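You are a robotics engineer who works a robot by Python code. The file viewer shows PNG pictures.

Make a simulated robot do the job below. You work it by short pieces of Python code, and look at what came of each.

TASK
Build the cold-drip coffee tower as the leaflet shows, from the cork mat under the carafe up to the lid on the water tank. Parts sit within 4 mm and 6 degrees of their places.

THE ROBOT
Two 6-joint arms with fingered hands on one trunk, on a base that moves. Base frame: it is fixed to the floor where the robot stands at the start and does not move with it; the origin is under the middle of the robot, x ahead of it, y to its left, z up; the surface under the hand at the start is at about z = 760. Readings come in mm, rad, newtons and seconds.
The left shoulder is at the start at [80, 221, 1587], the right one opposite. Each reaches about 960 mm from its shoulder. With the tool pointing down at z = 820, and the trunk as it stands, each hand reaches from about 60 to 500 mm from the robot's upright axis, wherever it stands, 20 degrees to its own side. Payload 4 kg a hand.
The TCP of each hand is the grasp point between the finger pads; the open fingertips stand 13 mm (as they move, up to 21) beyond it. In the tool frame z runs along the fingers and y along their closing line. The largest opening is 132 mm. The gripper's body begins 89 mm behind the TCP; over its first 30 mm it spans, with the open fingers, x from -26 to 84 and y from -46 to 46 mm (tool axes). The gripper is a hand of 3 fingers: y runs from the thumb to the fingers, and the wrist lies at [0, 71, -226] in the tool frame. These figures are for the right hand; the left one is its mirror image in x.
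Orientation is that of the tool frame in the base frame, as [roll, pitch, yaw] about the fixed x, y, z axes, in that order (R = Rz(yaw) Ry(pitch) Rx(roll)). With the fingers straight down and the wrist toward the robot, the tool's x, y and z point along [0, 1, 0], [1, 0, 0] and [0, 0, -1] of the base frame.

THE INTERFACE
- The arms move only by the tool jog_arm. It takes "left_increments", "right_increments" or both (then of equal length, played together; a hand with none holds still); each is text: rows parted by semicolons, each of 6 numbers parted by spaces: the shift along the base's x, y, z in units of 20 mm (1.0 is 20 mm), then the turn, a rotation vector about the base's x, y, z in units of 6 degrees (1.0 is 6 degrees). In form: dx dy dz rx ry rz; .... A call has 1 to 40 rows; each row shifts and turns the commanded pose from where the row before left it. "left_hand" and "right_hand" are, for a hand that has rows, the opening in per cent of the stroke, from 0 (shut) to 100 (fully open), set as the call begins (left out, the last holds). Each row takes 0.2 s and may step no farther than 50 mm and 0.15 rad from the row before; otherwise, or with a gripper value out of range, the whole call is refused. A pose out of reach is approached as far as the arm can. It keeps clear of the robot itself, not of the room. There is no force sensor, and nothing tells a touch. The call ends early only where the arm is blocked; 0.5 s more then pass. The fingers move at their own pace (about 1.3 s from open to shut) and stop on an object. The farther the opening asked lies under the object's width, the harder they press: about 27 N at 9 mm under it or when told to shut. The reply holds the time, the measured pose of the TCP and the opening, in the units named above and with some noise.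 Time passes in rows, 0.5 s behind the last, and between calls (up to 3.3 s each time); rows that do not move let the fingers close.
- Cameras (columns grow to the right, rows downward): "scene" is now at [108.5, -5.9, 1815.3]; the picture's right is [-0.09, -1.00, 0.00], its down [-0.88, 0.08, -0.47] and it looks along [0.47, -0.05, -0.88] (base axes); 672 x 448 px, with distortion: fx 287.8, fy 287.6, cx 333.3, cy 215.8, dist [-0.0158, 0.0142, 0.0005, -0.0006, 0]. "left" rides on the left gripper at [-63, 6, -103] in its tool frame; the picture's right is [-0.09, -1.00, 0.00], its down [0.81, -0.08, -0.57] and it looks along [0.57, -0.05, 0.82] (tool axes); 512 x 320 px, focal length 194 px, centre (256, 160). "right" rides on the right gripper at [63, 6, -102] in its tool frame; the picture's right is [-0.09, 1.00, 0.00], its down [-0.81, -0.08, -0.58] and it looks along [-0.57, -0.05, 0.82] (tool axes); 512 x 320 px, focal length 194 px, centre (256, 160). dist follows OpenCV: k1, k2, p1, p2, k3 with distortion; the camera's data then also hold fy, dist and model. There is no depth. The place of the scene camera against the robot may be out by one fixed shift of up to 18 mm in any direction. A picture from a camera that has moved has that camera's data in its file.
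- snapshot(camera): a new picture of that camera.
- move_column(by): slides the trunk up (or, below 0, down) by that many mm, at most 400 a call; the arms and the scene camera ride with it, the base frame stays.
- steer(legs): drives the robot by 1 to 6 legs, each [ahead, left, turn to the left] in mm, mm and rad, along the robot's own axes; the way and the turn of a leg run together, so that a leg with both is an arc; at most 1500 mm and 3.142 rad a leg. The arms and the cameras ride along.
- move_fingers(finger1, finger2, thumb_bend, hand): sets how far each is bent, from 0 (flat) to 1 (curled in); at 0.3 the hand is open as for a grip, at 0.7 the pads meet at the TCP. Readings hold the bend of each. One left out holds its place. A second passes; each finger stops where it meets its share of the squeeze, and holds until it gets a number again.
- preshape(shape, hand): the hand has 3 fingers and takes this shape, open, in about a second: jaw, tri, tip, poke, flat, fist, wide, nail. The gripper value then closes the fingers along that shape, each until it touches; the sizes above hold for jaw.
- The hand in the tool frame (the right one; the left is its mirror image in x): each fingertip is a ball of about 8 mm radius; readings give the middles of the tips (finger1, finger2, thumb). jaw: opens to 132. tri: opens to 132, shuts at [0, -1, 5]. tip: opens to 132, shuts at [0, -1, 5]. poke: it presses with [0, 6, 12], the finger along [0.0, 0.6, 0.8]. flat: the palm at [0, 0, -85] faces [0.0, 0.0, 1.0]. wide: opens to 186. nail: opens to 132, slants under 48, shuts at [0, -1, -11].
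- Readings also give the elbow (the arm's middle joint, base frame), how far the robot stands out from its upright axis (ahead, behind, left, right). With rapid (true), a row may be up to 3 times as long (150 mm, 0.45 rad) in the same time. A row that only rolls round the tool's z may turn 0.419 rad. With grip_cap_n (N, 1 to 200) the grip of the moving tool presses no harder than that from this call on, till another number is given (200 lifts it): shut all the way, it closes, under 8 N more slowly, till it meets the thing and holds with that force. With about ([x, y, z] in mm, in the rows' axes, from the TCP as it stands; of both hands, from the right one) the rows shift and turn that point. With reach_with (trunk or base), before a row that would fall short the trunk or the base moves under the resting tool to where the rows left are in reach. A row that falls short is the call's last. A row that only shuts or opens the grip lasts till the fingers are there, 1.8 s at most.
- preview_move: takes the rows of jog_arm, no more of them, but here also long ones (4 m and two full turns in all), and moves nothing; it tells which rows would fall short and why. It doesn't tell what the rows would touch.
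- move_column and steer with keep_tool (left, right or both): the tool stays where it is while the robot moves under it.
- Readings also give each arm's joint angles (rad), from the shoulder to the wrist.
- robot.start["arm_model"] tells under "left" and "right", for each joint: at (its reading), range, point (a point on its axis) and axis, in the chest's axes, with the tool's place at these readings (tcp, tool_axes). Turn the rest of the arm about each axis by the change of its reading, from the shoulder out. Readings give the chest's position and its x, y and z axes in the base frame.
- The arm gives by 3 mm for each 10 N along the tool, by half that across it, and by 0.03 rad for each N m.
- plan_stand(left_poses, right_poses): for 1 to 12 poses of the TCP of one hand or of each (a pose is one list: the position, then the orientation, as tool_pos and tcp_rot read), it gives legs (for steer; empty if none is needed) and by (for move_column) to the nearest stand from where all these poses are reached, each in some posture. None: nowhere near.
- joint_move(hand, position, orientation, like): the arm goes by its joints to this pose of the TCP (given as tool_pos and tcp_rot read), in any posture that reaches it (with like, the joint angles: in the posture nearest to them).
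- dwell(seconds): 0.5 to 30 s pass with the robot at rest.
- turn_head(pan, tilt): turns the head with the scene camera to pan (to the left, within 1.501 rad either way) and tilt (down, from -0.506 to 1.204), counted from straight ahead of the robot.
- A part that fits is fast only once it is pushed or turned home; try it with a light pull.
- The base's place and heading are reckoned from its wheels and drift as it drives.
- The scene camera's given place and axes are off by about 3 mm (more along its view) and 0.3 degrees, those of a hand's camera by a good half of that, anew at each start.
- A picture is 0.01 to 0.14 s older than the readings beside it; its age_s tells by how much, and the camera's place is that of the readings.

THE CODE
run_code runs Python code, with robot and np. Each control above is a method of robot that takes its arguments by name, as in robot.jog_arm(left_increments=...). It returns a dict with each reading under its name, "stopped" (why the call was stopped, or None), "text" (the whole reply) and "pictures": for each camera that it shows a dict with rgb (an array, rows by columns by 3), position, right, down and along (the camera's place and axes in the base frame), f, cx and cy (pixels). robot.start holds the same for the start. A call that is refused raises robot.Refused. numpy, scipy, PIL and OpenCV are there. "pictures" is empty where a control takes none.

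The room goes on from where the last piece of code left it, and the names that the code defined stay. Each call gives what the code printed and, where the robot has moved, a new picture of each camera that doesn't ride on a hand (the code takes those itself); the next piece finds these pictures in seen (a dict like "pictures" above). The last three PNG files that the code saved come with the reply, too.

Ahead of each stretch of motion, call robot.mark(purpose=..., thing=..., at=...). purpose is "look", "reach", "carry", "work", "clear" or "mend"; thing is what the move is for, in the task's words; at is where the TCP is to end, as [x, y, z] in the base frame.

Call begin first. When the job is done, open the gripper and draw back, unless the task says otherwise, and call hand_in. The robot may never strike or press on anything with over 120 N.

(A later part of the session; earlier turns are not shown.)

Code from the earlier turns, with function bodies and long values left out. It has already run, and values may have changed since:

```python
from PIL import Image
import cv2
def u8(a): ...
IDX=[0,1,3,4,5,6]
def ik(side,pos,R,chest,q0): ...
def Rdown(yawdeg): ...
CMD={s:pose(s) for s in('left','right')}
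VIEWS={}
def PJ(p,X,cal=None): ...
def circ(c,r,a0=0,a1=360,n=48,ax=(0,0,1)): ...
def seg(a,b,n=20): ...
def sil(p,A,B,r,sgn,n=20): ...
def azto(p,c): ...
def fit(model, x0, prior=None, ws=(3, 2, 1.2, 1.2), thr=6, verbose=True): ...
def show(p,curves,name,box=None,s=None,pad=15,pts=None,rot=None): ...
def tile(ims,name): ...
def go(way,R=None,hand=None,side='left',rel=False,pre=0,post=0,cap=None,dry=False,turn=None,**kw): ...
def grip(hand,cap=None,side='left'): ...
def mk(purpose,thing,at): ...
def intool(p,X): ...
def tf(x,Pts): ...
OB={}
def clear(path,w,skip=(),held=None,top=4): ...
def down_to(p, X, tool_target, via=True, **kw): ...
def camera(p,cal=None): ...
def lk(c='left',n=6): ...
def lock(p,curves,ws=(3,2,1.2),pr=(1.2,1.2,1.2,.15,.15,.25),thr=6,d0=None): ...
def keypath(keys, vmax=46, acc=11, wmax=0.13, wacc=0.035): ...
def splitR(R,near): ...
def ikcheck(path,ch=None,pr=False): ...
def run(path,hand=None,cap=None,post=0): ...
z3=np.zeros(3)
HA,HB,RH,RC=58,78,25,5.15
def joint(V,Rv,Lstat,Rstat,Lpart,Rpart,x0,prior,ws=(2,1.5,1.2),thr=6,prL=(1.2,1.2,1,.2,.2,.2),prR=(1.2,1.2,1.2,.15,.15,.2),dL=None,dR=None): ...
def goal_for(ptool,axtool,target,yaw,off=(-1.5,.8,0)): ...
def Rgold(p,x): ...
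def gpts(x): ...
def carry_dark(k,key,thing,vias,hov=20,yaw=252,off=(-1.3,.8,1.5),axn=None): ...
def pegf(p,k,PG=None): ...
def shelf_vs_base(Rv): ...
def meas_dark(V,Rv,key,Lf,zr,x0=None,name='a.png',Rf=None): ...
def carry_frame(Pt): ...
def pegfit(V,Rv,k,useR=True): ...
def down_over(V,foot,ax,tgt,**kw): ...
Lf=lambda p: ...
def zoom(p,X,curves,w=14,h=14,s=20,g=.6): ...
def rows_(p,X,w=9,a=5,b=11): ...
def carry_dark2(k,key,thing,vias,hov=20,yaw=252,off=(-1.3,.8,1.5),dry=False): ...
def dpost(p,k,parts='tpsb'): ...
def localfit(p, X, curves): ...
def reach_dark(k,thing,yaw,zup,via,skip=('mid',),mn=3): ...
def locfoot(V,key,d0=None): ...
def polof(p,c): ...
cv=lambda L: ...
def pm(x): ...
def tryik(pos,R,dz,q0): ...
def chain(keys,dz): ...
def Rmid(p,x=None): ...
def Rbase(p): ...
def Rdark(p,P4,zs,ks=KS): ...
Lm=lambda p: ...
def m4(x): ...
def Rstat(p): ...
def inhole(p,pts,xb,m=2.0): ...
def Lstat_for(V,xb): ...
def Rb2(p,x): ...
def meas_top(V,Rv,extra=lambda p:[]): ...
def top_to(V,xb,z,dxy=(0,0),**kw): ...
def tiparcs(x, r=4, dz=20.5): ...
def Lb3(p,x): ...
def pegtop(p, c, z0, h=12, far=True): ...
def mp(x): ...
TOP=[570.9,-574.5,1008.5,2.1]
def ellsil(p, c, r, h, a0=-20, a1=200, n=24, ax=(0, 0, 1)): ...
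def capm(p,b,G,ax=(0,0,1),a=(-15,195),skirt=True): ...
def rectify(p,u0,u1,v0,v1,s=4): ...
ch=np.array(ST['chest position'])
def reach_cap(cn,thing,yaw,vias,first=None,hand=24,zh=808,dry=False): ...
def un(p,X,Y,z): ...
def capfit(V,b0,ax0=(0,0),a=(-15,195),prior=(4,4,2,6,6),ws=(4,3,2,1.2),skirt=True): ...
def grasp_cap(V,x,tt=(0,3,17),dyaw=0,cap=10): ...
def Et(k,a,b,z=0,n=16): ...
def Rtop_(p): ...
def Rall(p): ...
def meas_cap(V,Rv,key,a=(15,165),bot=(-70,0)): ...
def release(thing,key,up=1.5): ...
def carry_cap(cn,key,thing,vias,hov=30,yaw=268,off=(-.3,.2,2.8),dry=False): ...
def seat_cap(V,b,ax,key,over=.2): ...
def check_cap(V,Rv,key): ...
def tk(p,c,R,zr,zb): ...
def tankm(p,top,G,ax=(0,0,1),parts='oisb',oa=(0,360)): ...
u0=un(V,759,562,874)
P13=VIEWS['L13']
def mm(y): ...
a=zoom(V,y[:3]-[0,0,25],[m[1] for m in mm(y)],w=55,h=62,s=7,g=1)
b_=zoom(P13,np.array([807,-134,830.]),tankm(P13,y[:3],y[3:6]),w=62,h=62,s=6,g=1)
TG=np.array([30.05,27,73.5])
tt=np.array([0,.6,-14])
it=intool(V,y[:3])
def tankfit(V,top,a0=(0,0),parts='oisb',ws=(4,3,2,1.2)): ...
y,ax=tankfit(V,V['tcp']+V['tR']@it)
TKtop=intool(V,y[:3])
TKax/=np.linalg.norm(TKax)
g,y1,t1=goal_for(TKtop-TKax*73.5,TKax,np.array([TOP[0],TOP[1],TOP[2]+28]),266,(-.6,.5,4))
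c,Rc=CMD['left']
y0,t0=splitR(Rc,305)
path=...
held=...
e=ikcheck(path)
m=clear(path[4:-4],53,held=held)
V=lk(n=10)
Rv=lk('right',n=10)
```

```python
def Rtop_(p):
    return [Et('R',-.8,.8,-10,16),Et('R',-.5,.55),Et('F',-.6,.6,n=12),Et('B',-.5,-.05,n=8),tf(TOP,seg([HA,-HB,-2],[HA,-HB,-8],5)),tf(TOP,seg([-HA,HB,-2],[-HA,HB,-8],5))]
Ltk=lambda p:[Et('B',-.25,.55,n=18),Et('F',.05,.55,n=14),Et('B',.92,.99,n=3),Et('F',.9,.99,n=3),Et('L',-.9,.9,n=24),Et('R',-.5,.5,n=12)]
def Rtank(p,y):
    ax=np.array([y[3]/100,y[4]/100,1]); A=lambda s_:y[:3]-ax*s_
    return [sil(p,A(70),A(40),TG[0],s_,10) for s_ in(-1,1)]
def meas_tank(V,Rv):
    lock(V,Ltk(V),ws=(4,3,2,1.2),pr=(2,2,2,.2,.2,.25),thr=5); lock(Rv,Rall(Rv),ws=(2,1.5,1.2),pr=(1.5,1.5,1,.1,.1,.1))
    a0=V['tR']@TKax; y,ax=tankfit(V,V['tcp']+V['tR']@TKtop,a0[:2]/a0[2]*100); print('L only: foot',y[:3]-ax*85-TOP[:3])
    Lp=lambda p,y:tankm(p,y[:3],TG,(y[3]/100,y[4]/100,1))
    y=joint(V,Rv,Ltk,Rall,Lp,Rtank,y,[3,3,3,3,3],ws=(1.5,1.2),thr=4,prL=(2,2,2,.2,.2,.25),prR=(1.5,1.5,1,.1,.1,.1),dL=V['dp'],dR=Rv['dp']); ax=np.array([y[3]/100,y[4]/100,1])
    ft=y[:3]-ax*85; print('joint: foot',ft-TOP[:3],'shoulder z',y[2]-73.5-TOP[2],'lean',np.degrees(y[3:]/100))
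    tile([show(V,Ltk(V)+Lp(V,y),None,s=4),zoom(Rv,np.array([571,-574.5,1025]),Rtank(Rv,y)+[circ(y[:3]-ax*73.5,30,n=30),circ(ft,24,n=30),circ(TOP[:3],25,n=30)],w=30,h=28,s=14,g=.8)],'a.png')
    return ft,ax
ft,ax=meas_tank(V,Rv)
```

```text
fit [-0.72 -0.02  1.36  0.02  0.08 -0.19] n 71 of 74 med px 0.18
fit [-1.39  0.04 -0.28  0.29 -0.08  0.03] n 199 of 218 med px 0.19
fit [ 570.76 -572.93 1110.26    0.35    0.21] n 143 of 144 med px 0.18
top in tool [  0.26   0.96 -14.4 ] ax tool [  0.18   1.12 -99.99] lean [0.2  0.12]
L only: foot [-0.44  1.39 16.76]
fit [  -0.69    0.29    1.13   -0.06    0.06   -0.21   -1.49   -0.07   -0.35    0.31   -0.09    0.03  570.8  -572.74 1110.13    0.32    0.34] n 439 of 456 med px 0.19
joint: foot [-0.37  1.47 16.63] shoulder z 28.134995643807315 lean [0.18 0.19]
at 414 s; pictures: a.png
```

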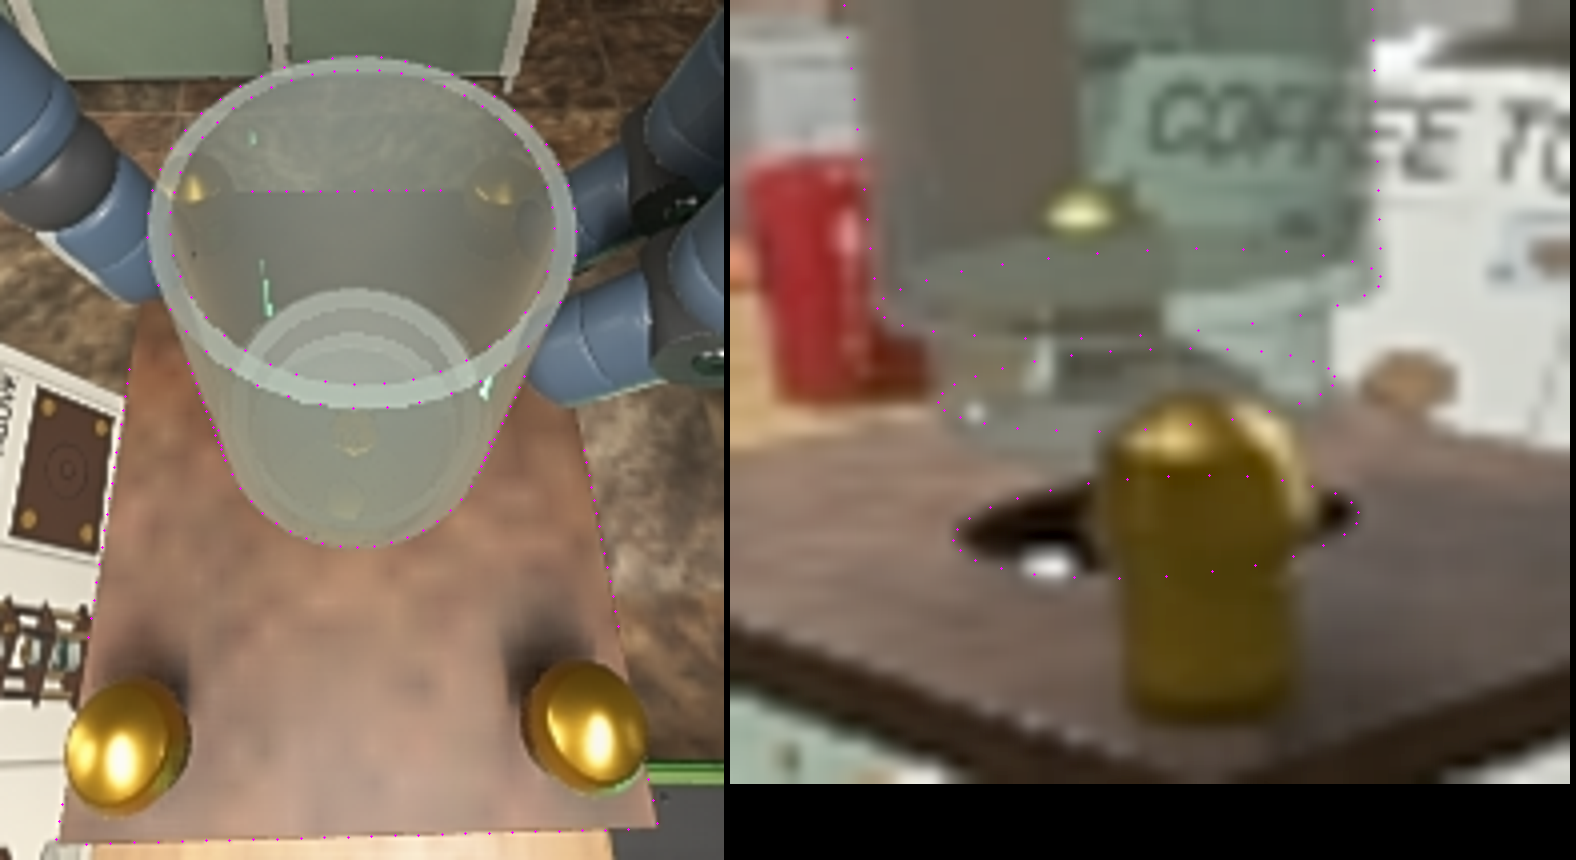

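```python
down_over(V,ft,ax,np.array(TOP[:3])+[0,0,6.3])
V=lk(n=10); Rv=lk('right',n=10); ft,ax=meas_tank(V,Rv)
```

```text
shift [  0.14  -1.71 -10.33] turn [ 0.19 -0.18  0.  ]
4 rows left pos [ 573.91 -576.36 1085.34] err [ 2.51 -0.62 -3.97] rot [-0.13  0.54 -0.31] read-cam [-0.91  1.76  0.66] w 52.1 q [-1.06  0.65  1.34 -0.56 -1.57 -2.27]
fit [-1.18  1.84  0.97  0.14  0.07 -0.4 ] n 56 of 74 med px 0.2
fit [-1.4   0.02 -0.38  0.31 -0.07  0.03] n 201 of 218 med px 0.2
fit [ 571.37 -574.43 1100.54    0.29   -0.02] n 143 of 144 med px 0.19
top in tool [  0.26   0.97 -14.37] ax tool [  0.24   1.15 -99.99] lean [ 0.17 -0.01]
L only: foot [0.22 0.08 7.04]
fit [  -1.19    1.83    1.04    0.14    0.09   -0.42   -1.39   -0.05   -0.45    0.32   -0.07    0.03  571.33 -574.43 1100.61    0.34   -0.05] n 429 of 456 med px 0.19
joint: foot [0.14 0.11 7.11] shoulder z 18.613184867396285 lean [ 0.19 -0.03]
at 415 s; pictures: scene, a.png
```

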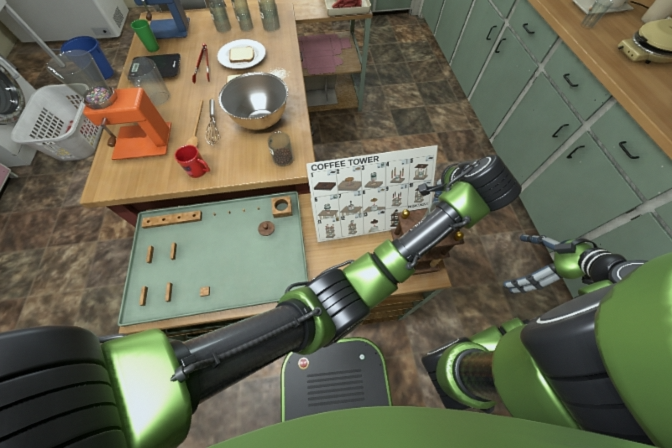

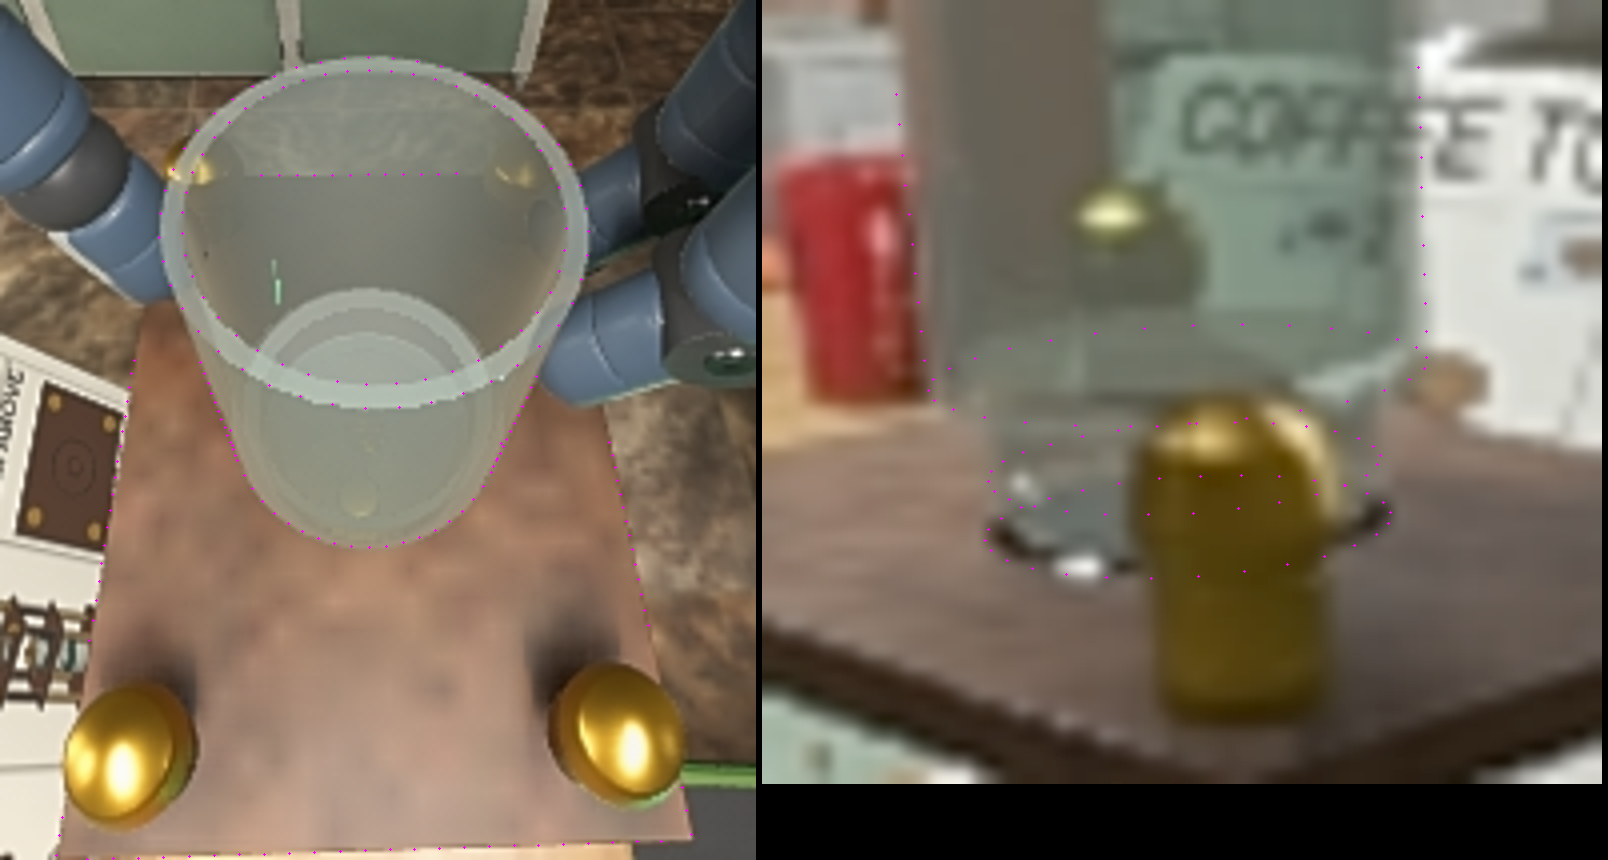

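```python
c=CMD['left'][0]; go([c+[-.1,-.1,-19.4]],rel=True,vmax=3.5,acc=2)
V=lk(n=10); Rv=lk('right',n=10); ft,ax=meas_tank(V,Rv)
```

```text
7 rows left pos [ 572.11 -576.32 1068.34] err [ 0.81 -0.48 -1.57] rot [-0.22  0.39 -0.38] read-cam [1.49 1.52 0.76] w 52.1 q [-1.07  0.63  1.32 -0.56 -1.53 -2.24]
fit [-0.53  1.04  0.64  0.11  0.06 -0.01] n 46 of 74 med px 0.11
fit [-1.19  0.17 -0.3   0.27 -0.04  0.  ] n 197 of 218 med px 0.2
fit [ 570.62 -575.25 1083.7    -0.03   -0.19] n 143 of 144 med px 0.2
top in tool [  0.29   1.   -14.84] ax tool [  0.64   1.15 -99.99] lean [-0.01 -0.11]
L only: foot [-0.26 -0.59 -9.8 ]
fit [  -0.74    1.96    0.63   -0.06   -0.01   -0.16   -1.37    0.04   -0.36    0.3    -0.05   -0.02  570.32 -574.57 1083.91   -0.12    0.1 ] n 414 of 456 med px 0.19
joint: foot [-0.47 -0.16 -9.59] shoulder z 1.9052124115710285 lean [-0.07  0.06]
at 417 s; pictures: scene, a.png
```

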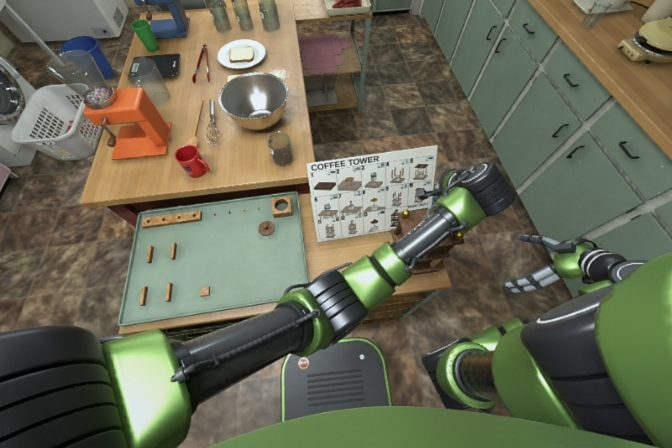

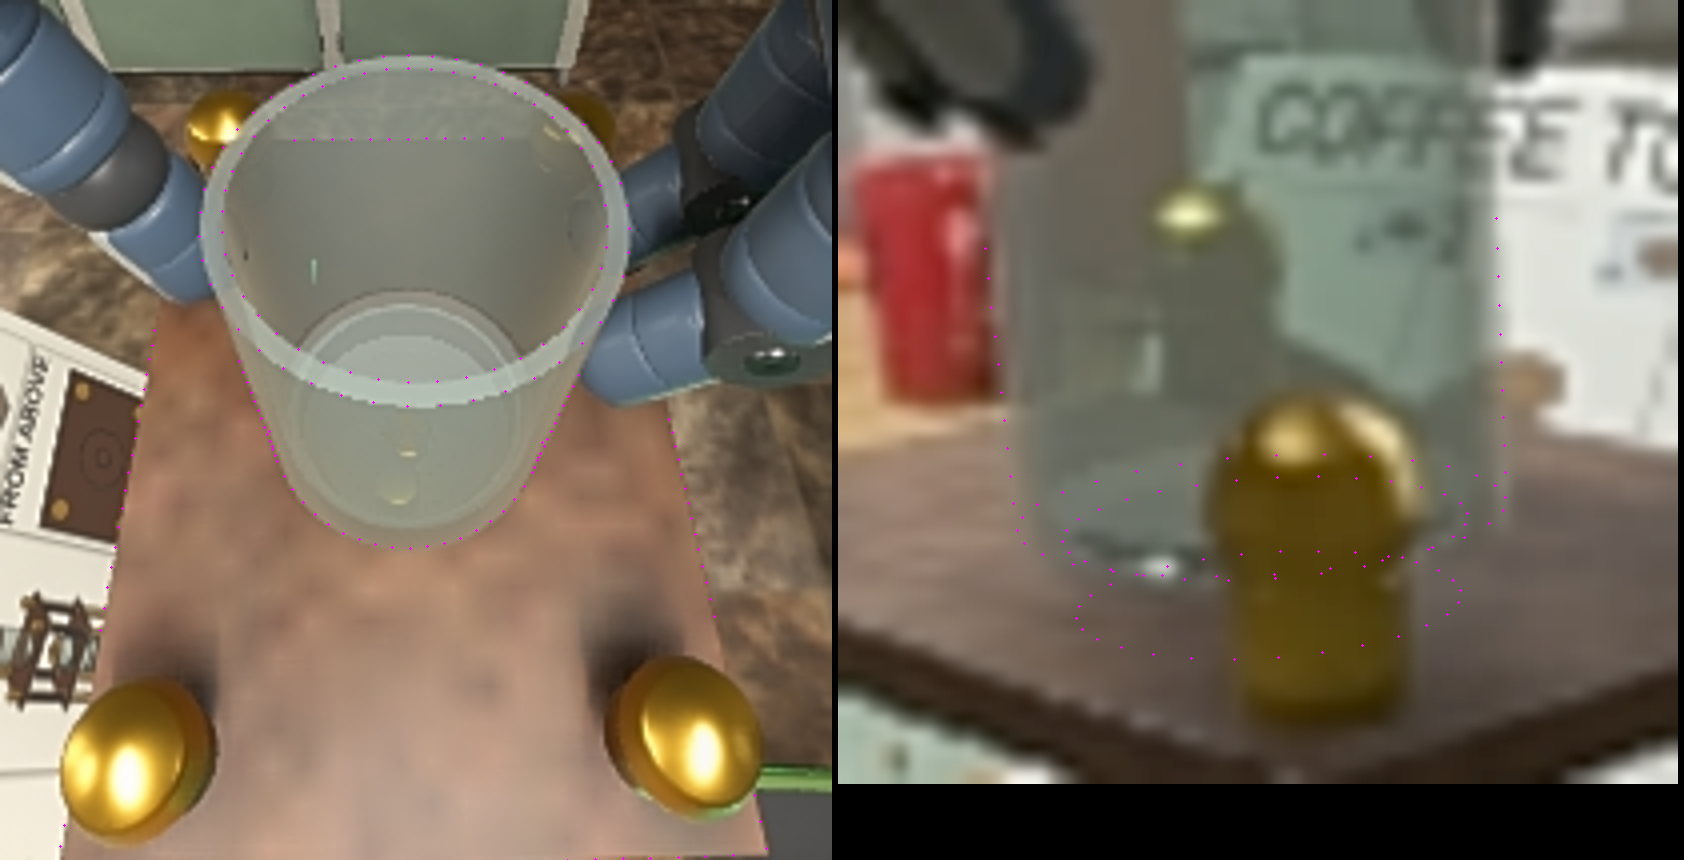

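```python
mk('clear','water tank',[571,-575,1068]); grip(60)
V=lk(n=10); Rv=lk('right',n=10)
Ltk=lambda p:[Et('B',-.25,.5,n=18),Et('F',.1,.5,n=14),Et('R',-.5,.5,n=12)]
TKtop=TKtop+[0,0,-2.5]; ft,ax=meas_tank(V,Rv); RIM=ft+ax*85; print(RIM)
OB['tankT']=[(RIM[0],RIM[1],30,1008,RIM[2])]
cands=[]
for k,p in VIEWS.items():
    if p['cam']!='left': continue
    o,Rc_=camera(p,None); X=np.array([730,-74,782.]); d=X-o; u=PJ(p,X)[0]
    if d@Rc_[:,2]>0 and 20<u[0]<492 and 20<u[1]<300: cands.append((np.linalg.norm(d),np.degrees(np.arcsin(-d[2]/np.linalg.norm(d))),k))
cands=sorted(cands)[:24]; print([(int(a),int(b),k) for a,b,k in cands])
ims=[]
for d,el,k in cands:
    im=np.ascontiguousarray(zoom(VIEWS[k],np.array([730,-74,782.]),None,w=40,h=40,s=3,g=.9)); cv2.putText(im,k,(3,15),0,.5,(255,0,0),1); ims.append(im)
while len(ims)%6: ims.append(ims[0]*0)
Image.fromarray(np.vstack([np.hstack(ims[i:i+6]) for i in range(0,len(ims),6)])).save('b.png')
```

```text
left pos [ 572.5  -575.74 1065.22] err [ 1.2   0.1  -4.68] rot [-0.11  0.62 -0.29] read-cam [0.5  1.14 0.38] w 77.6 q [-1.07  0.63  1.31 -0.56 -1.52 -2.24]
[[-12.3, 46.7, 4.8], [12.5, 46.8, 4.6], [-0.3, -47.9, 4.3]]
fit [-0.65  0.94  1.33  0.11  0.07 -0.09] n 39 of 44 med px 0.2
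fit [-1.3   0.29 -0.21  0.27 -0.04  0.01] n 197 of 218 med px 0.19
fit [ 570.61 -574.85 1084.11    0.26   -0.46] n 142 of 144 med px 0.15
top in tool [  0.38   1.26 -17.65] ax tool [  0.73   1.27 -99.99] lean [ 0.15 -0.26]
L only: foot [-0.51  0.04 -9.39]
fit [  -0.65    1.18    1.3     0.06    0.07   -0.09   -1.39    0.23   -0.25    0.27   -0.06    0.01  570.61 -574.69 1084.14    0.27   -0.36] n 406 of 426 med px 0.19
joint: foot [-0.52  0.12 -9.36] shoulder z 2.138278996131703 lean [ 0.15 -0.21]
[ 570.61 -574.69 1084.14]
[(193, 62, 'L94'), (205, 38, 'L88'), (209, 46, 'L10'), (209, 38, 'L87'), (218, 51, 'L104'), (222, 66, 'L93'), (244, 53, 'L9'), (245, 56, 'L103'), (246, 31, 'L172'), (254, 42, 'L124'), (262, 23, 'L183'), (262, 23, 'L182'), (273, 27, 'L181'), (276, 28, 'L79'), (278, 47, 'L123'), (286, 32, 'L78'), (288, 32, 'L80'), (292, 35, 'L137'), (295, 27, 'L67'), (308, 32, 'L66'), (316, 40, 'L136'), (338, 22, 'L161'), (355, 32, 'L14'), (372, 22, 'L3')]
at 418 s; pictures: scene, a.png, b.png
```

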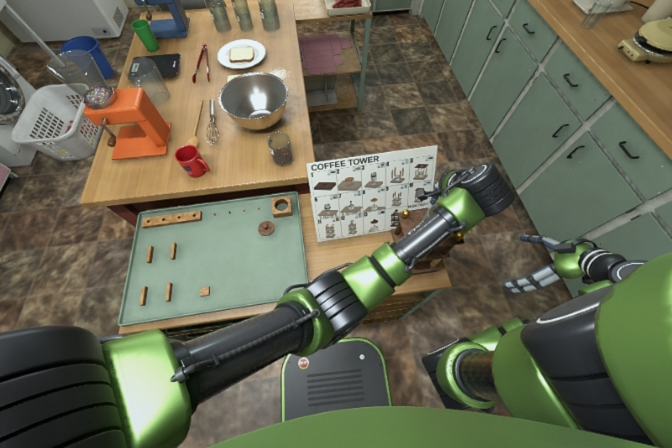

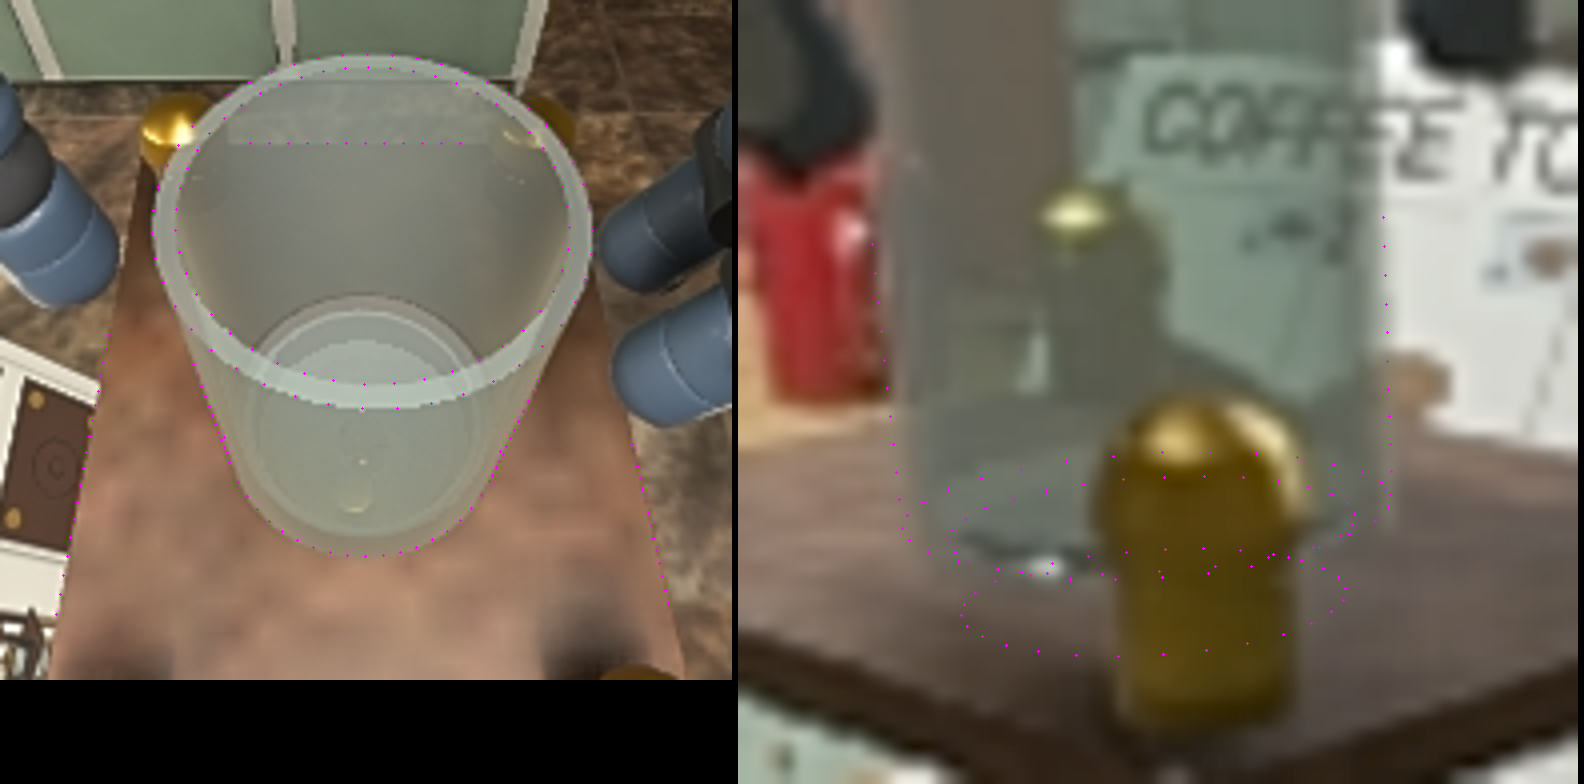

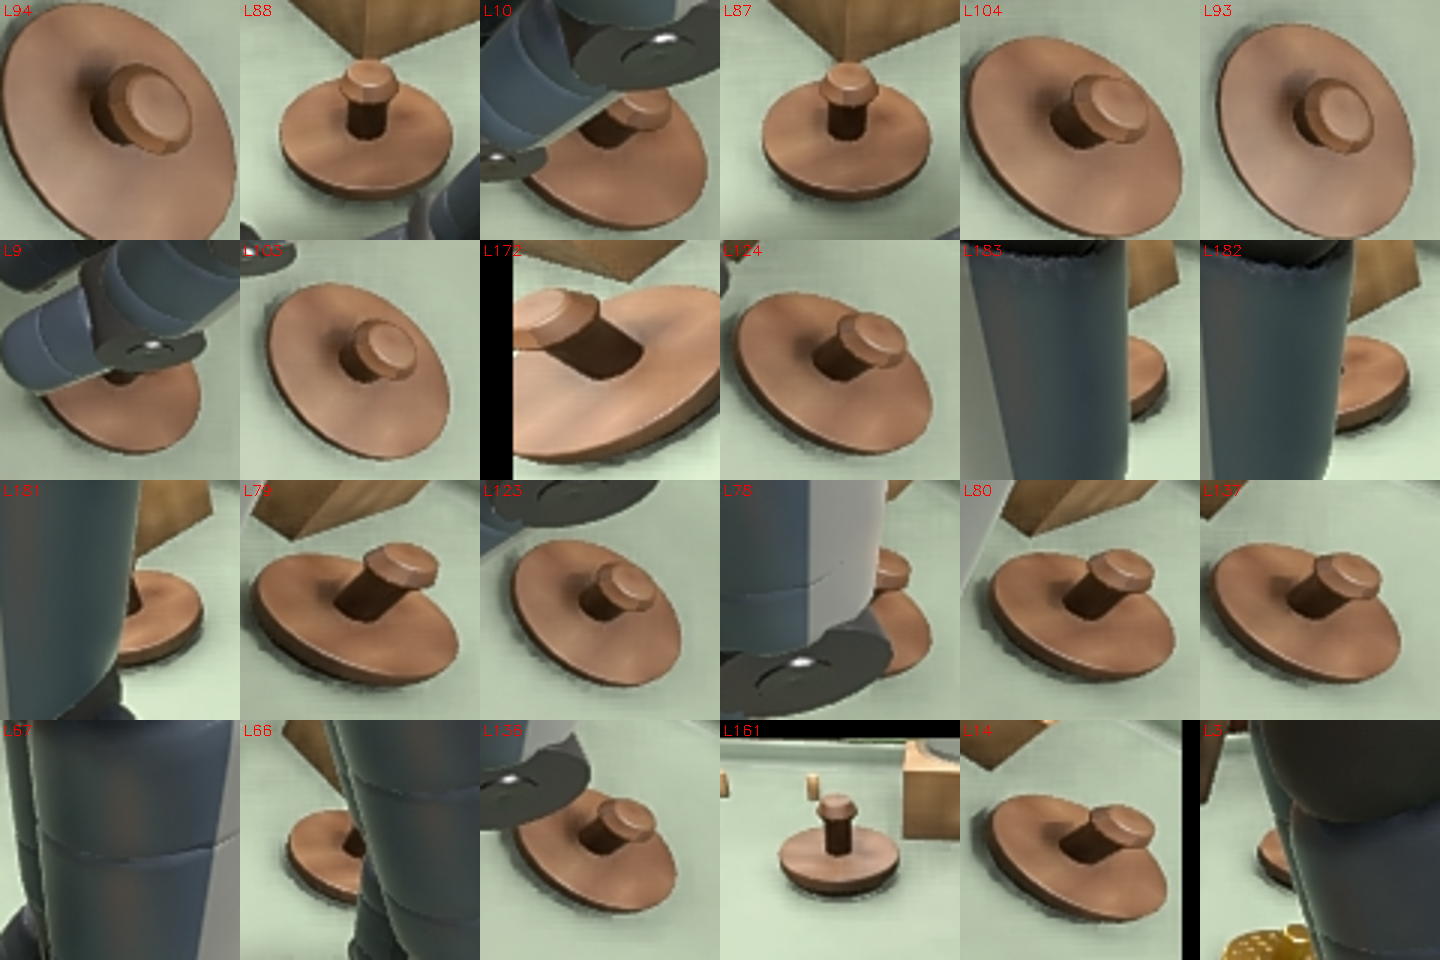

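```python
def lidm(p,top,G,ax=(0,0,1),parts='dehs',da=(0,360)):
    # top: centre of the disc's upper face
    R,th,rs,rh,zh,rt,zt=G; ax=np.array(ax,float); top=np.array(top,float); az=azto(p,top); out=[]
    if 'd' in parts: out+=[circ(top,R,az+da[0],az+da[1],40,ax)]
    if 'e' in parts: out+=[circ(top-ax*th,R,az-55,az+55,14,ax)]
    if 'h' in parts: out+=[circ(top+ax*zh,rh,az-115,az+115,20,ax),circ(top+ax*zt,rt,az+130,az+230,8,ax)]
    if 's' in parts: out+=[circ(top,rs,az-80,az+80,10,ax)]
    return out
ks=['L88','L87','L161','L79','L104','L124','L80']
def mm(y): return [(VIEWS[k],c) for i,k in enumerate(ks) for c in lidm(VIEWS[k],[y[8+2*i],y[9+2*i],y[7]],y[:7],da=(-140,140))]
y=fit(mm,[30,4,6,9,21,6.5,26,777]+[730,-74]*len(ks),prior=[3,3,2,2,5,2,5,3]+[3]*(2*len(ks)),ws=(5,3,2,1.2),thr=4); LG=y[:7]; print(y[:8])
ims=[zoom(VIEWS[k],np.array([730,-74,785.]),[m[1] for m in mm(y) if m[0] is VIEWS[k]],w=40,h=32,s=5,g=.9) for k in ks]+[zoom(VIEWS['L161'],np.array([730,-74,780.]),None,w=25,h=20,s=8,g=.7)]
Image.fromarray(np.vstack([np.hstack(ims[:4]),np.hstack(ims[4:])])).save('a.png')
```

```text
fit [ 29.83   0.02   6.4    9.8   17.66   6.95  22.15 777.3  729.26 -76.54 727.9  -75.59 728.19 -73.85 729.29 -75.79 728.7  -73.86 729.41 -75.48 727.92 -77.85] n 627 of 644 med px 0.11
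[ 29.83   0.02   6.4    9.8   17.66   6.95  22.15 777.3 ]
at 418 s; pictures: a.png
```

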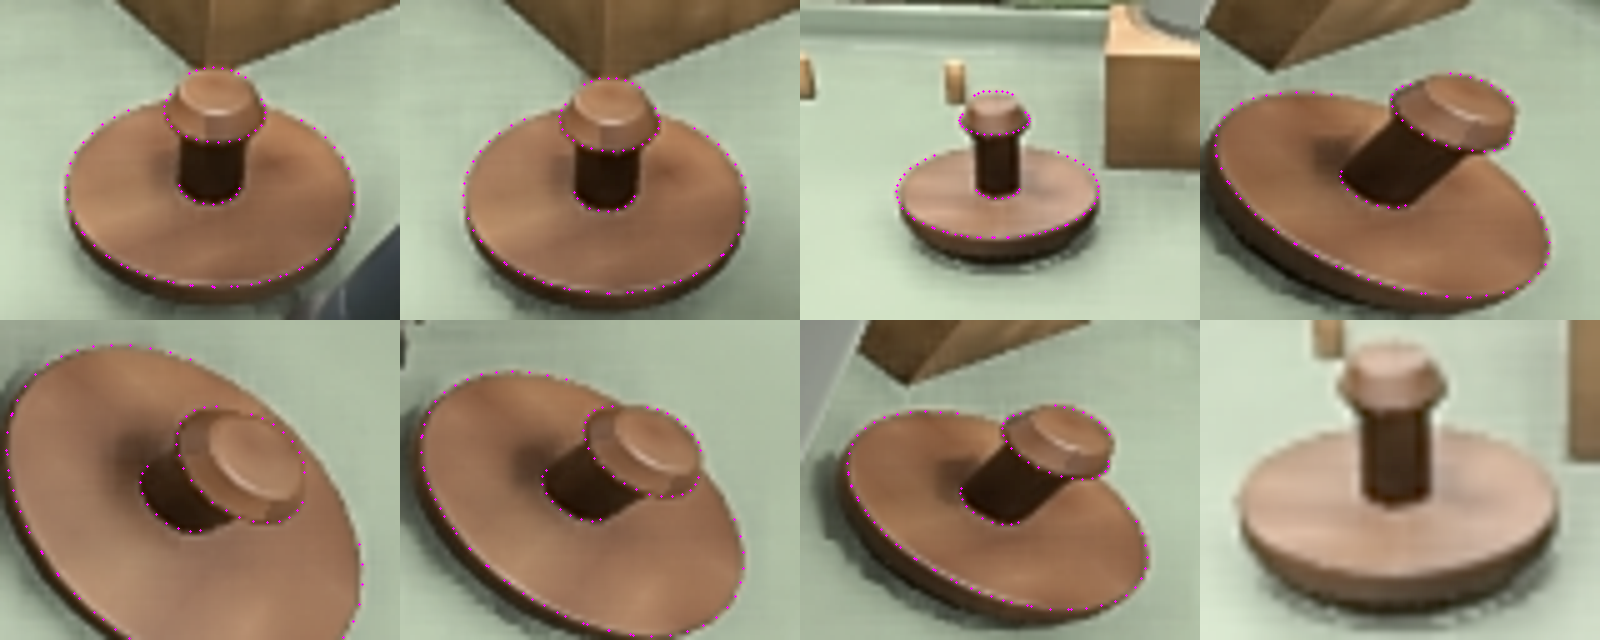

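```python
LG[1]=4.5; OB['lid']=[(728.7,-75.2,30,767,777.3),(728.7,-75.2,9.8,767,799.6)]
c,Rc=CMD['left']; y0,t0=splitR(Rc,266); yaw=296
gx=np.array([728.7,-75.2,818.])-Rdown(yaw)@[0,3.5,0]+[-.8,.5,4]; c1=c+[0,1,40]
path=keypath([(c1,y0,t0),([590,-470,1114],270,z3),([680,-190,960],288,z3),([gx[0]-3,gx[1]-8,gx[2]+30],yaw-1,z3),(gx,yaw,z3)])
e=ikcheck(path); assert min(clear(path[:5],78),clear(path[4:],32))>4 and e<1
q,e=ik('left',gx-[0,0,26],Rdown(yaw),ch,np.array([-.1,.2,0,1.2,-.4,-.8,-2.5])); print(q[IDX],e); assert e<.5
mk('clear','water tank',c1); go([c1],rel=True,vmax=20,acc=8)
mk('reach','lid',gx-[0,0,29]); run(path,hand=24)
V=lk(n=10)
y=fit(lambda y:[(V,c) for c in lidm(V,y,LG,parts='dhs',da=(-100,100))+[circ(y,LG[0],azto(V,y)+135,azto(V,y)+225,12)]],[728.7,-75.2,777.3],prior=[5,5,2],ws=(6,4,2,1.2),thr=4); print(intool(V,y)); show(V,[m[1] for m in fit.last[0]],'a.png',pad=40,s=5)
```

```text
rows 18 max err 0.0 at 14 min j4 1.24 min j6 -1.72 j7 -2.48..-2.30 max dq 0.11
clear [('tankT', 19.5, 1), ('cFL', 61.4, 2), ('cBL', 62.6, 3), ('cFR', 72.0, 0)]
clear [('lid', 14.7, 14), ('stand', 40.0, 14), ('tankT', 45.0, 0), ('cBL', 63.6, 0)]
[-0.1   0.23  1.13 -0.49 -0.81 -2.35] 1.2114748330748593e-11
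5 rows left pos [ 572.57 -573.92 1104.23] err [ 1.27  0.92 -5.67] rot [-0.21  0.52 -0.38] read-cam [-0.07  0.02  1.17] w 77.7 q [-1.06  0.66  1.38 -0.56 -1.61 -2.29]
18 rows left pos [730.15 -71.68 816.1 ] err [-0.89  1.49 -5.9 ] rot [-0.3   0.51 -0.3 ] read-cam [1.85 1.08 0.6 ] w 31.4 q [-0.1   0.21  1.23 -0.45 -0.88 -2.4 ]
fit [728.44 -74.   778.34] n 87 of 90 med px 0.28
[ 1.32  2.17 37.78]
at 424 s; pictures: scene, a.png
```

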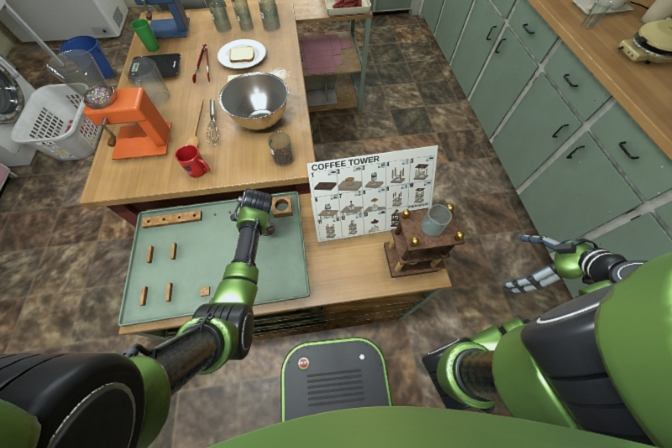

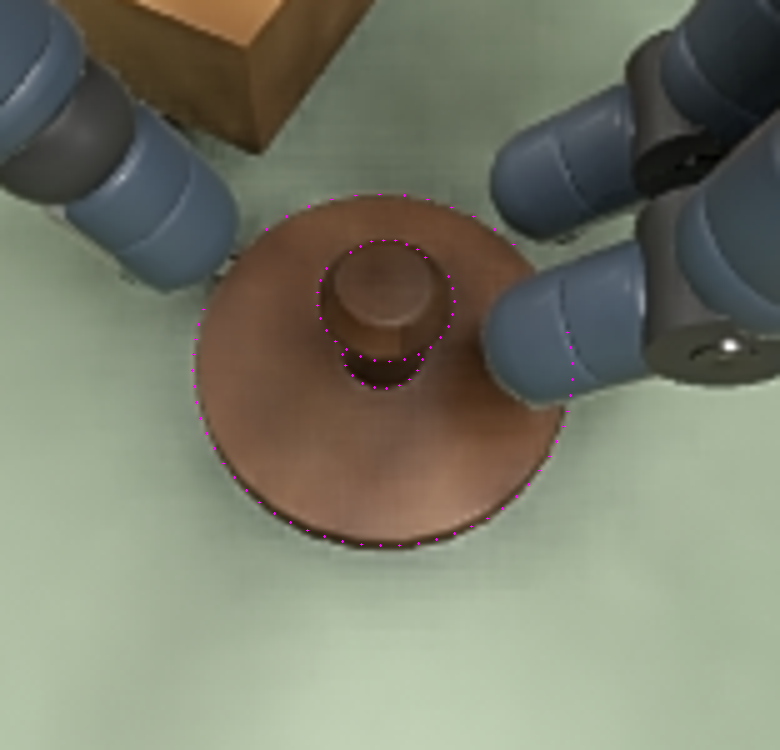

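```python
def lidL(p,y,ax=(0,0,1),far=45,right=True):
    top=np.array(y[:3],float); ax=np.array(ax,float); az=azto(p,top); R,th,rs,rh,zh,rt,zt=LG
    return [circ(top-ax*th,R,az-50,az+50,16,ax),circ(top,R,az+70,az+110,8,ax),circ(top,R,az+180-far,az+180+far,14,ax),circ(top+ax*zh,rh,az-150,az+150,24,ax)]
y=fit(lambda y:[(V,c) for c in lidm(V,y,np.r_[LG[0],y[3],LG[2:]],parts='ehs')]+[(V,circ(y[:3],LG[0],azto(V,y)+a_,azto(V,y)+b_,12)) for a_,b_ in((135,225),(-105,-75))],[*y[:3],4.5],prior=[5,5,2,1.5],ws=(2,1.2),thr=4); print(intool(V,y[:3])); LG[1]=y[3]
a=show(V,[m[1] for m in fit.last[0]],None,pad=20,s=5)
tt=np.array([0,2.8,14.8]); down_to(V,y[:3],tt,vmax=10,acc=4)
V=lk(n=8); y=fit(lambda y:[(V,c) for c in lidm(V,y,LG,parts='ehs')]+[(V,circ(y[:3],LG[0],azto(V,y)+150,azto(V,y)+210,12))],V['tcp']+V['tR']@tt,prior=[4,4,1.5],ws=(4,3,2,1.2),thr=4); it=intool(V,y); print('before closing',it)
tile([a,show(V,[m[1] for m in fit.last[0]],None,pad=20,s=5)],'a.png')
```

```text
Traceback (most recent call last):
  File "code205", line 5, in <module>
    y=fit(lambda y:[(V,c) for c in lidm(V,y,np.r_[LG[0],y[3],LG[2:]],parts='ehs')]+[(V,circ(y[:3],LG[0],azto(V,y)+a_,azto(V,y)+b_,12)) for a_,b_ in((135,225),(-105,-75))],[*y[:3],4.5],prior=[5,5,2,1.5],ws=(2,1.2),thr=4); print(intool(V,y[:3])); LG[1]=y[3]
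  File "code12", line 30, in fit
    for m in model(x):
             ~~~~~^^^
  File "code205", line 5, in <lambda>
    y=fit(lambda y:[(V,c) for c in lidm(V,y,np.r_[LG[0],y[3],LG[2:]],parts='ehs')]+[(V,circ(y[:3],LG[0],azto(V,y)+a_,azto(V,y)+b_,12)) for a_,b_ in((135,225),(-105,-75))],[*y[:3],4.5],prior=[5,5,2,1.5],ws=(2,1.2),thr=4); print(intool(V,y[:3])); LG[1]=y[3]
                                   ~~~~^^^^^^^^^^^^^^^^^^^^^^^^^^^^^^^^^^^^^^^^^^
  File "code203", line 6, in lidm
    if 'e' in parts: out+=[circ(top-ax*th,R,az-55,az+55,14,ax)]
                                ~~~^~~~~~
ValueError: operands could not be broadcast together with shapes (4,) (3,)
at 424 s; pictures: none, as the robot has not moved
```

```python
y=fit(lambda y:[(V,c) for c in lidm(V,y[:3],np.r_[LG[0],y[3],LG[2:]],parts='ehs')]+[(V,circ(y[:3],LG[0],azto(V,y[:3])+a_,azto(V,y[:3])+b_,12)) for a_,b_ in((135,225),(-105,-75))],[*y[:3],4.5],prior=[5,5,2,1.5],ws=(2,1.2),thr=4); print(intool(V,y[:3])); LG[1]=y[3]
a=show(V,[m[1] for m in fit.last[0]],None,pad=20,s=5)
assert abs(y[2]-777.8)<2.5
tt=np.array([0,2.8,15.0]); down_to(V,y[:3],tt,vmax=10,acc=4)
V=lk(n=8); y=fit(lambda y:[(V,c) for c in lidm(V,y,LG,parts='ehs')]+[(V,circ(y[:3],LG[0],azto(V,y)+150,azto(V,y)+210,12))],V['tcp']+V['tR']@tt,prior=[4,4,1.5],ws=(4,3,2,1.2),thr=4); it=intool(V,y); print('before closing',it)
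tile([a,show(V,[m[1] for m in fit.last[0]],None,pad=20,s=5)],'a.png')
```

```text
fit [728.75 -74.54 777.41   3.63] n 75 of 76 med px 0.19
[ 1.94  2.11 38.71]
d [  1.25  -1.57 -23.72]
5 rows left pos [732.99 -74.99 792.78] err [ 0.69 -0.25 -5.5 ] rot [-0.41  0.37 -0.31] read-cam [1.11 0.59 0.02] w 31.4 q [-0.11  0.24  1.12 -0.48 -0.81 -2.34]
fit [729.6  -74.66 778.13] n 62 of 64 med px 0.2
before closing [-1.82  2.78 14.67]
at 426 s; pictures: scene, a.png
```

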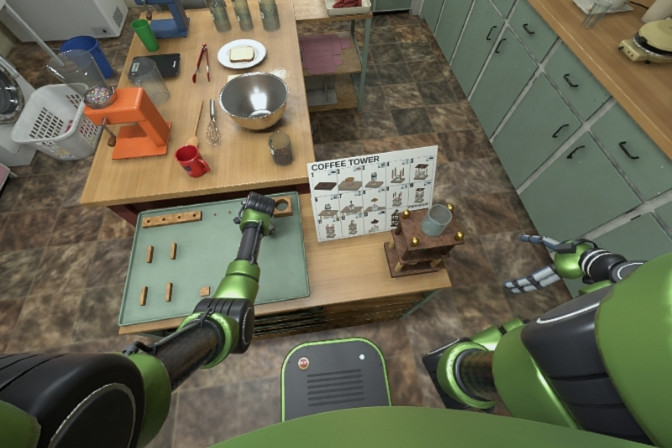

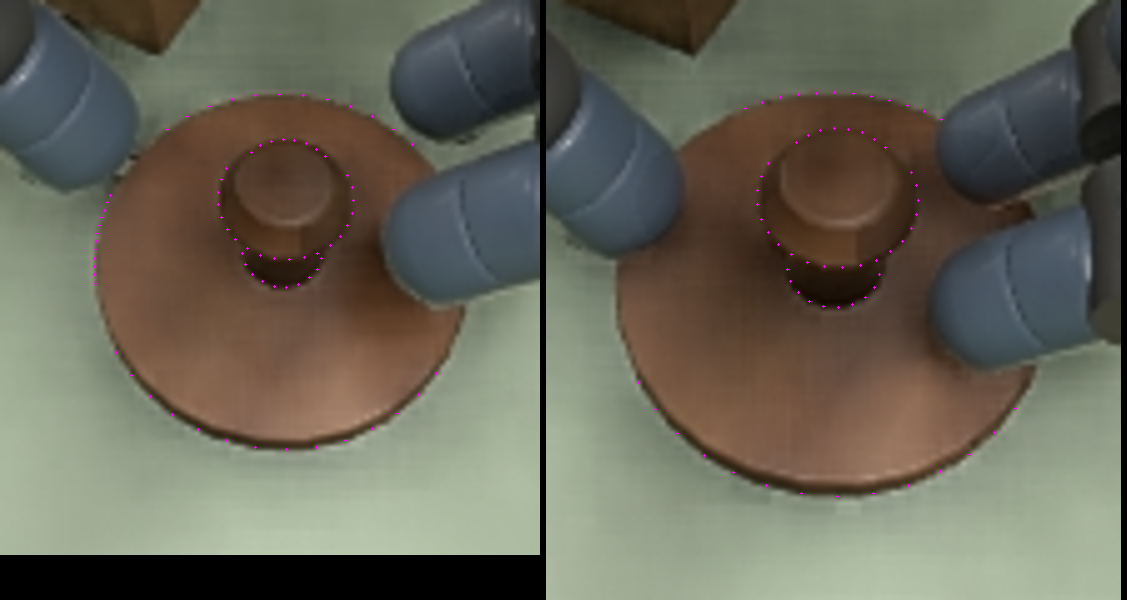

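```python
c=CMD['left'][0]; go([c+V['tR']@np.array([-1.4,0,0])],rel=True,vmax=2,acc=2)
grip(0,cap=10)
V=lk(n=10)
def lidcur(p,top,ax):
    az=azto(p,top); R,th,rs,rh,zh,rt,zt=LG
    return [circ(top-ax*th,R,az-60,az+55,20,ax),circ(top,R,az+160,az+215,12,ax),circ(top+ax*zh,rh,az-150,az+150,24,ax),circ(top+ax*zt,rt,az+130,az+230,8,ax)]
def lidfit(V,top,a0=(0,0),prior=(4,4,2,5,5)):
    y=fit(lambda y:[(V,c) for c in lidcur(V,y[:3],np.array([y[3]/100,y[4]/100,1]))],[*top,*a0],prior=list(prior),ws=(4,3,2,1.2),thr=4); ax=np.array([y[3]/100,y[4]/100,1])
    print('top',y[:3],'in tool',intool(V,y[:3]),'ax tool',ax@V['tR']*100,'lean',np.degrees(y[3:]/100)); return y,ax
y,ax=lidfit(V,V['tcp']+V['tR']@np.array([0,2.8,14.8])); show(V,[m[1] for m in fit.last[0]],'a.png',pad=20,s=8)
```

```text
1 rows left pos [732.06 -72.19 792.11] err [ 0.37  1.29 -6.17] rot [-0.23  0.36 -0.36] read-cam [-0.26  0.09  2.39] w 31.4 q [-0.1   0.23  1.13 -0.48 -0.81 -2.35]
left pos [732.06 -72.19 792.01] err [ 0.37  1.28 -6.26] rot [-0.23  0.37 -0.35] read-cam [-0.26  0.19  2.39] w 3.0 q [-0.1   0.23  1.13 -0.48 -0.81 -2.35]
[[-12.5, 8.8, 4.7], [11.4, 9.6, 4.5], [0.4, -9.9, 4.1]]
fit [730.75 -73.62 778.12  -3.    -2.44] n 61 of 64 med px 0.18
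top [730.75 -73.62 778.12] in tool [ 0.71  1.69 13.91] ax tool [  0.99   4.51 -99.97] lean [-1.72 -1.4 ]
at 428 s; pictures: scene, a.png
```

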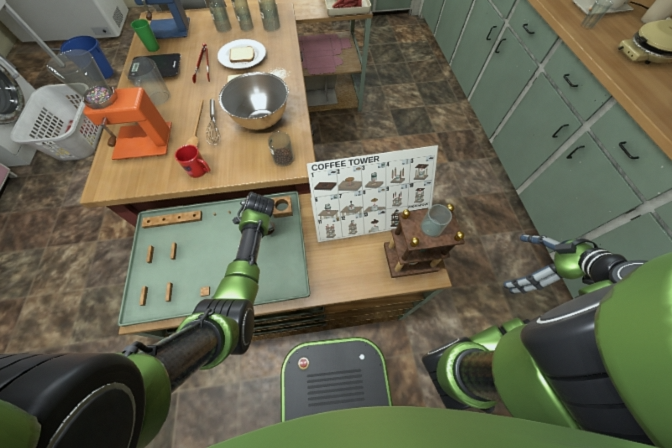

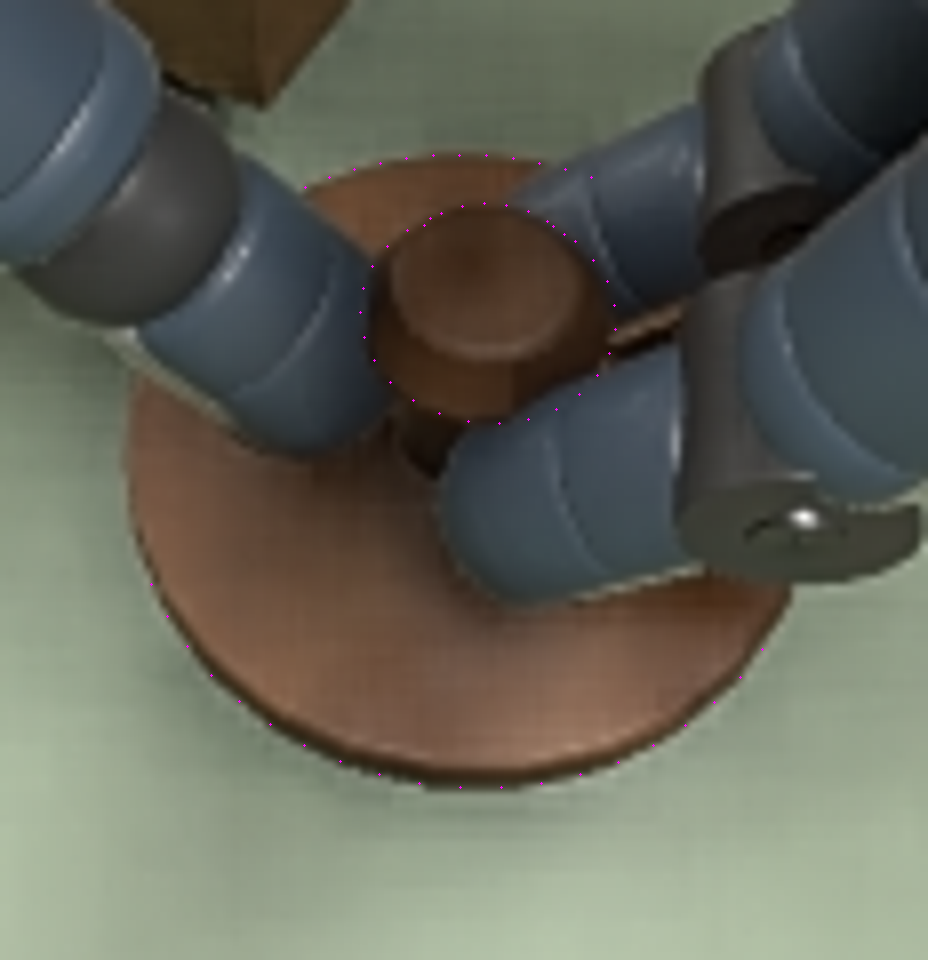

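```python
LDtop=intool(V,y[:3]); LDax=ax@V['tR']; LDax/=np.linalg.norm(LDax); OB.pop('lid')
SEAT=np.array([RIM[0],RIM[1],RIM[2]+3.8])
g,y1,t1=goal_for(LDtop,LDax,SEAT+[0,0,20],266,(-.8,-.2,4)); c,Rc=CMD['left']; y0,t0=splitR(Rc,296)
path=keypath([(c,y0,t0),(c+[-2,0,42],y0,t0),([675,-190,985],288,t1),([588,-455,1138],270,t1),([g[0]+1,g[1]+12,g[2]+10],y1,t1),(g,y1,t1)],vmax=42,acc=7)
held=np.array([[*(LDtop+[r_*np.cos(a_),r_*np.sin(a_),5]),5.5] for r_ in(25,) for a_ in np.linspace(0,6.28,20)])
e=ikcheck(path); m=clear(path,4,held=held); assert m>6 and e<1
mk('carry','lid',g-[0,0,20]); run(path)
V=lk(n=10); Rv=lk('right',n=10)
Image.fromarray(u8(V['rgb'])[::-1,::-1]).resize((1536,960),Image.BICUBIC).save('a.png')
Image.fromarray(zoom(Rv,np.array([571,-574,1075.]),None,w=50,h=44,s=9,g=.8)).save('b.png')
```

```text
rows 23 max err 0.0 at 15 min j4 1.15 min j6 -1.80 j7 -2.51..-2.31 max dq 0.1
clear [('tankT', 16.2, 23), ('stand', 21.5, 0), ('cBL', 73.0, 19), ('cBR', 73.2, 23)]
23 rows left pos [ 572.03 -574.6  1119.82] err [-0.15 -0.4  -5.92] rot [-0.3   0.37  0.06] read-cam [2.37 1.8  0.68] w 3.5 q [-1.05  0.69  1.38 -0.52 -1.65 -2.31]
at 434 s; pictures: scene, a.png, b.png
```

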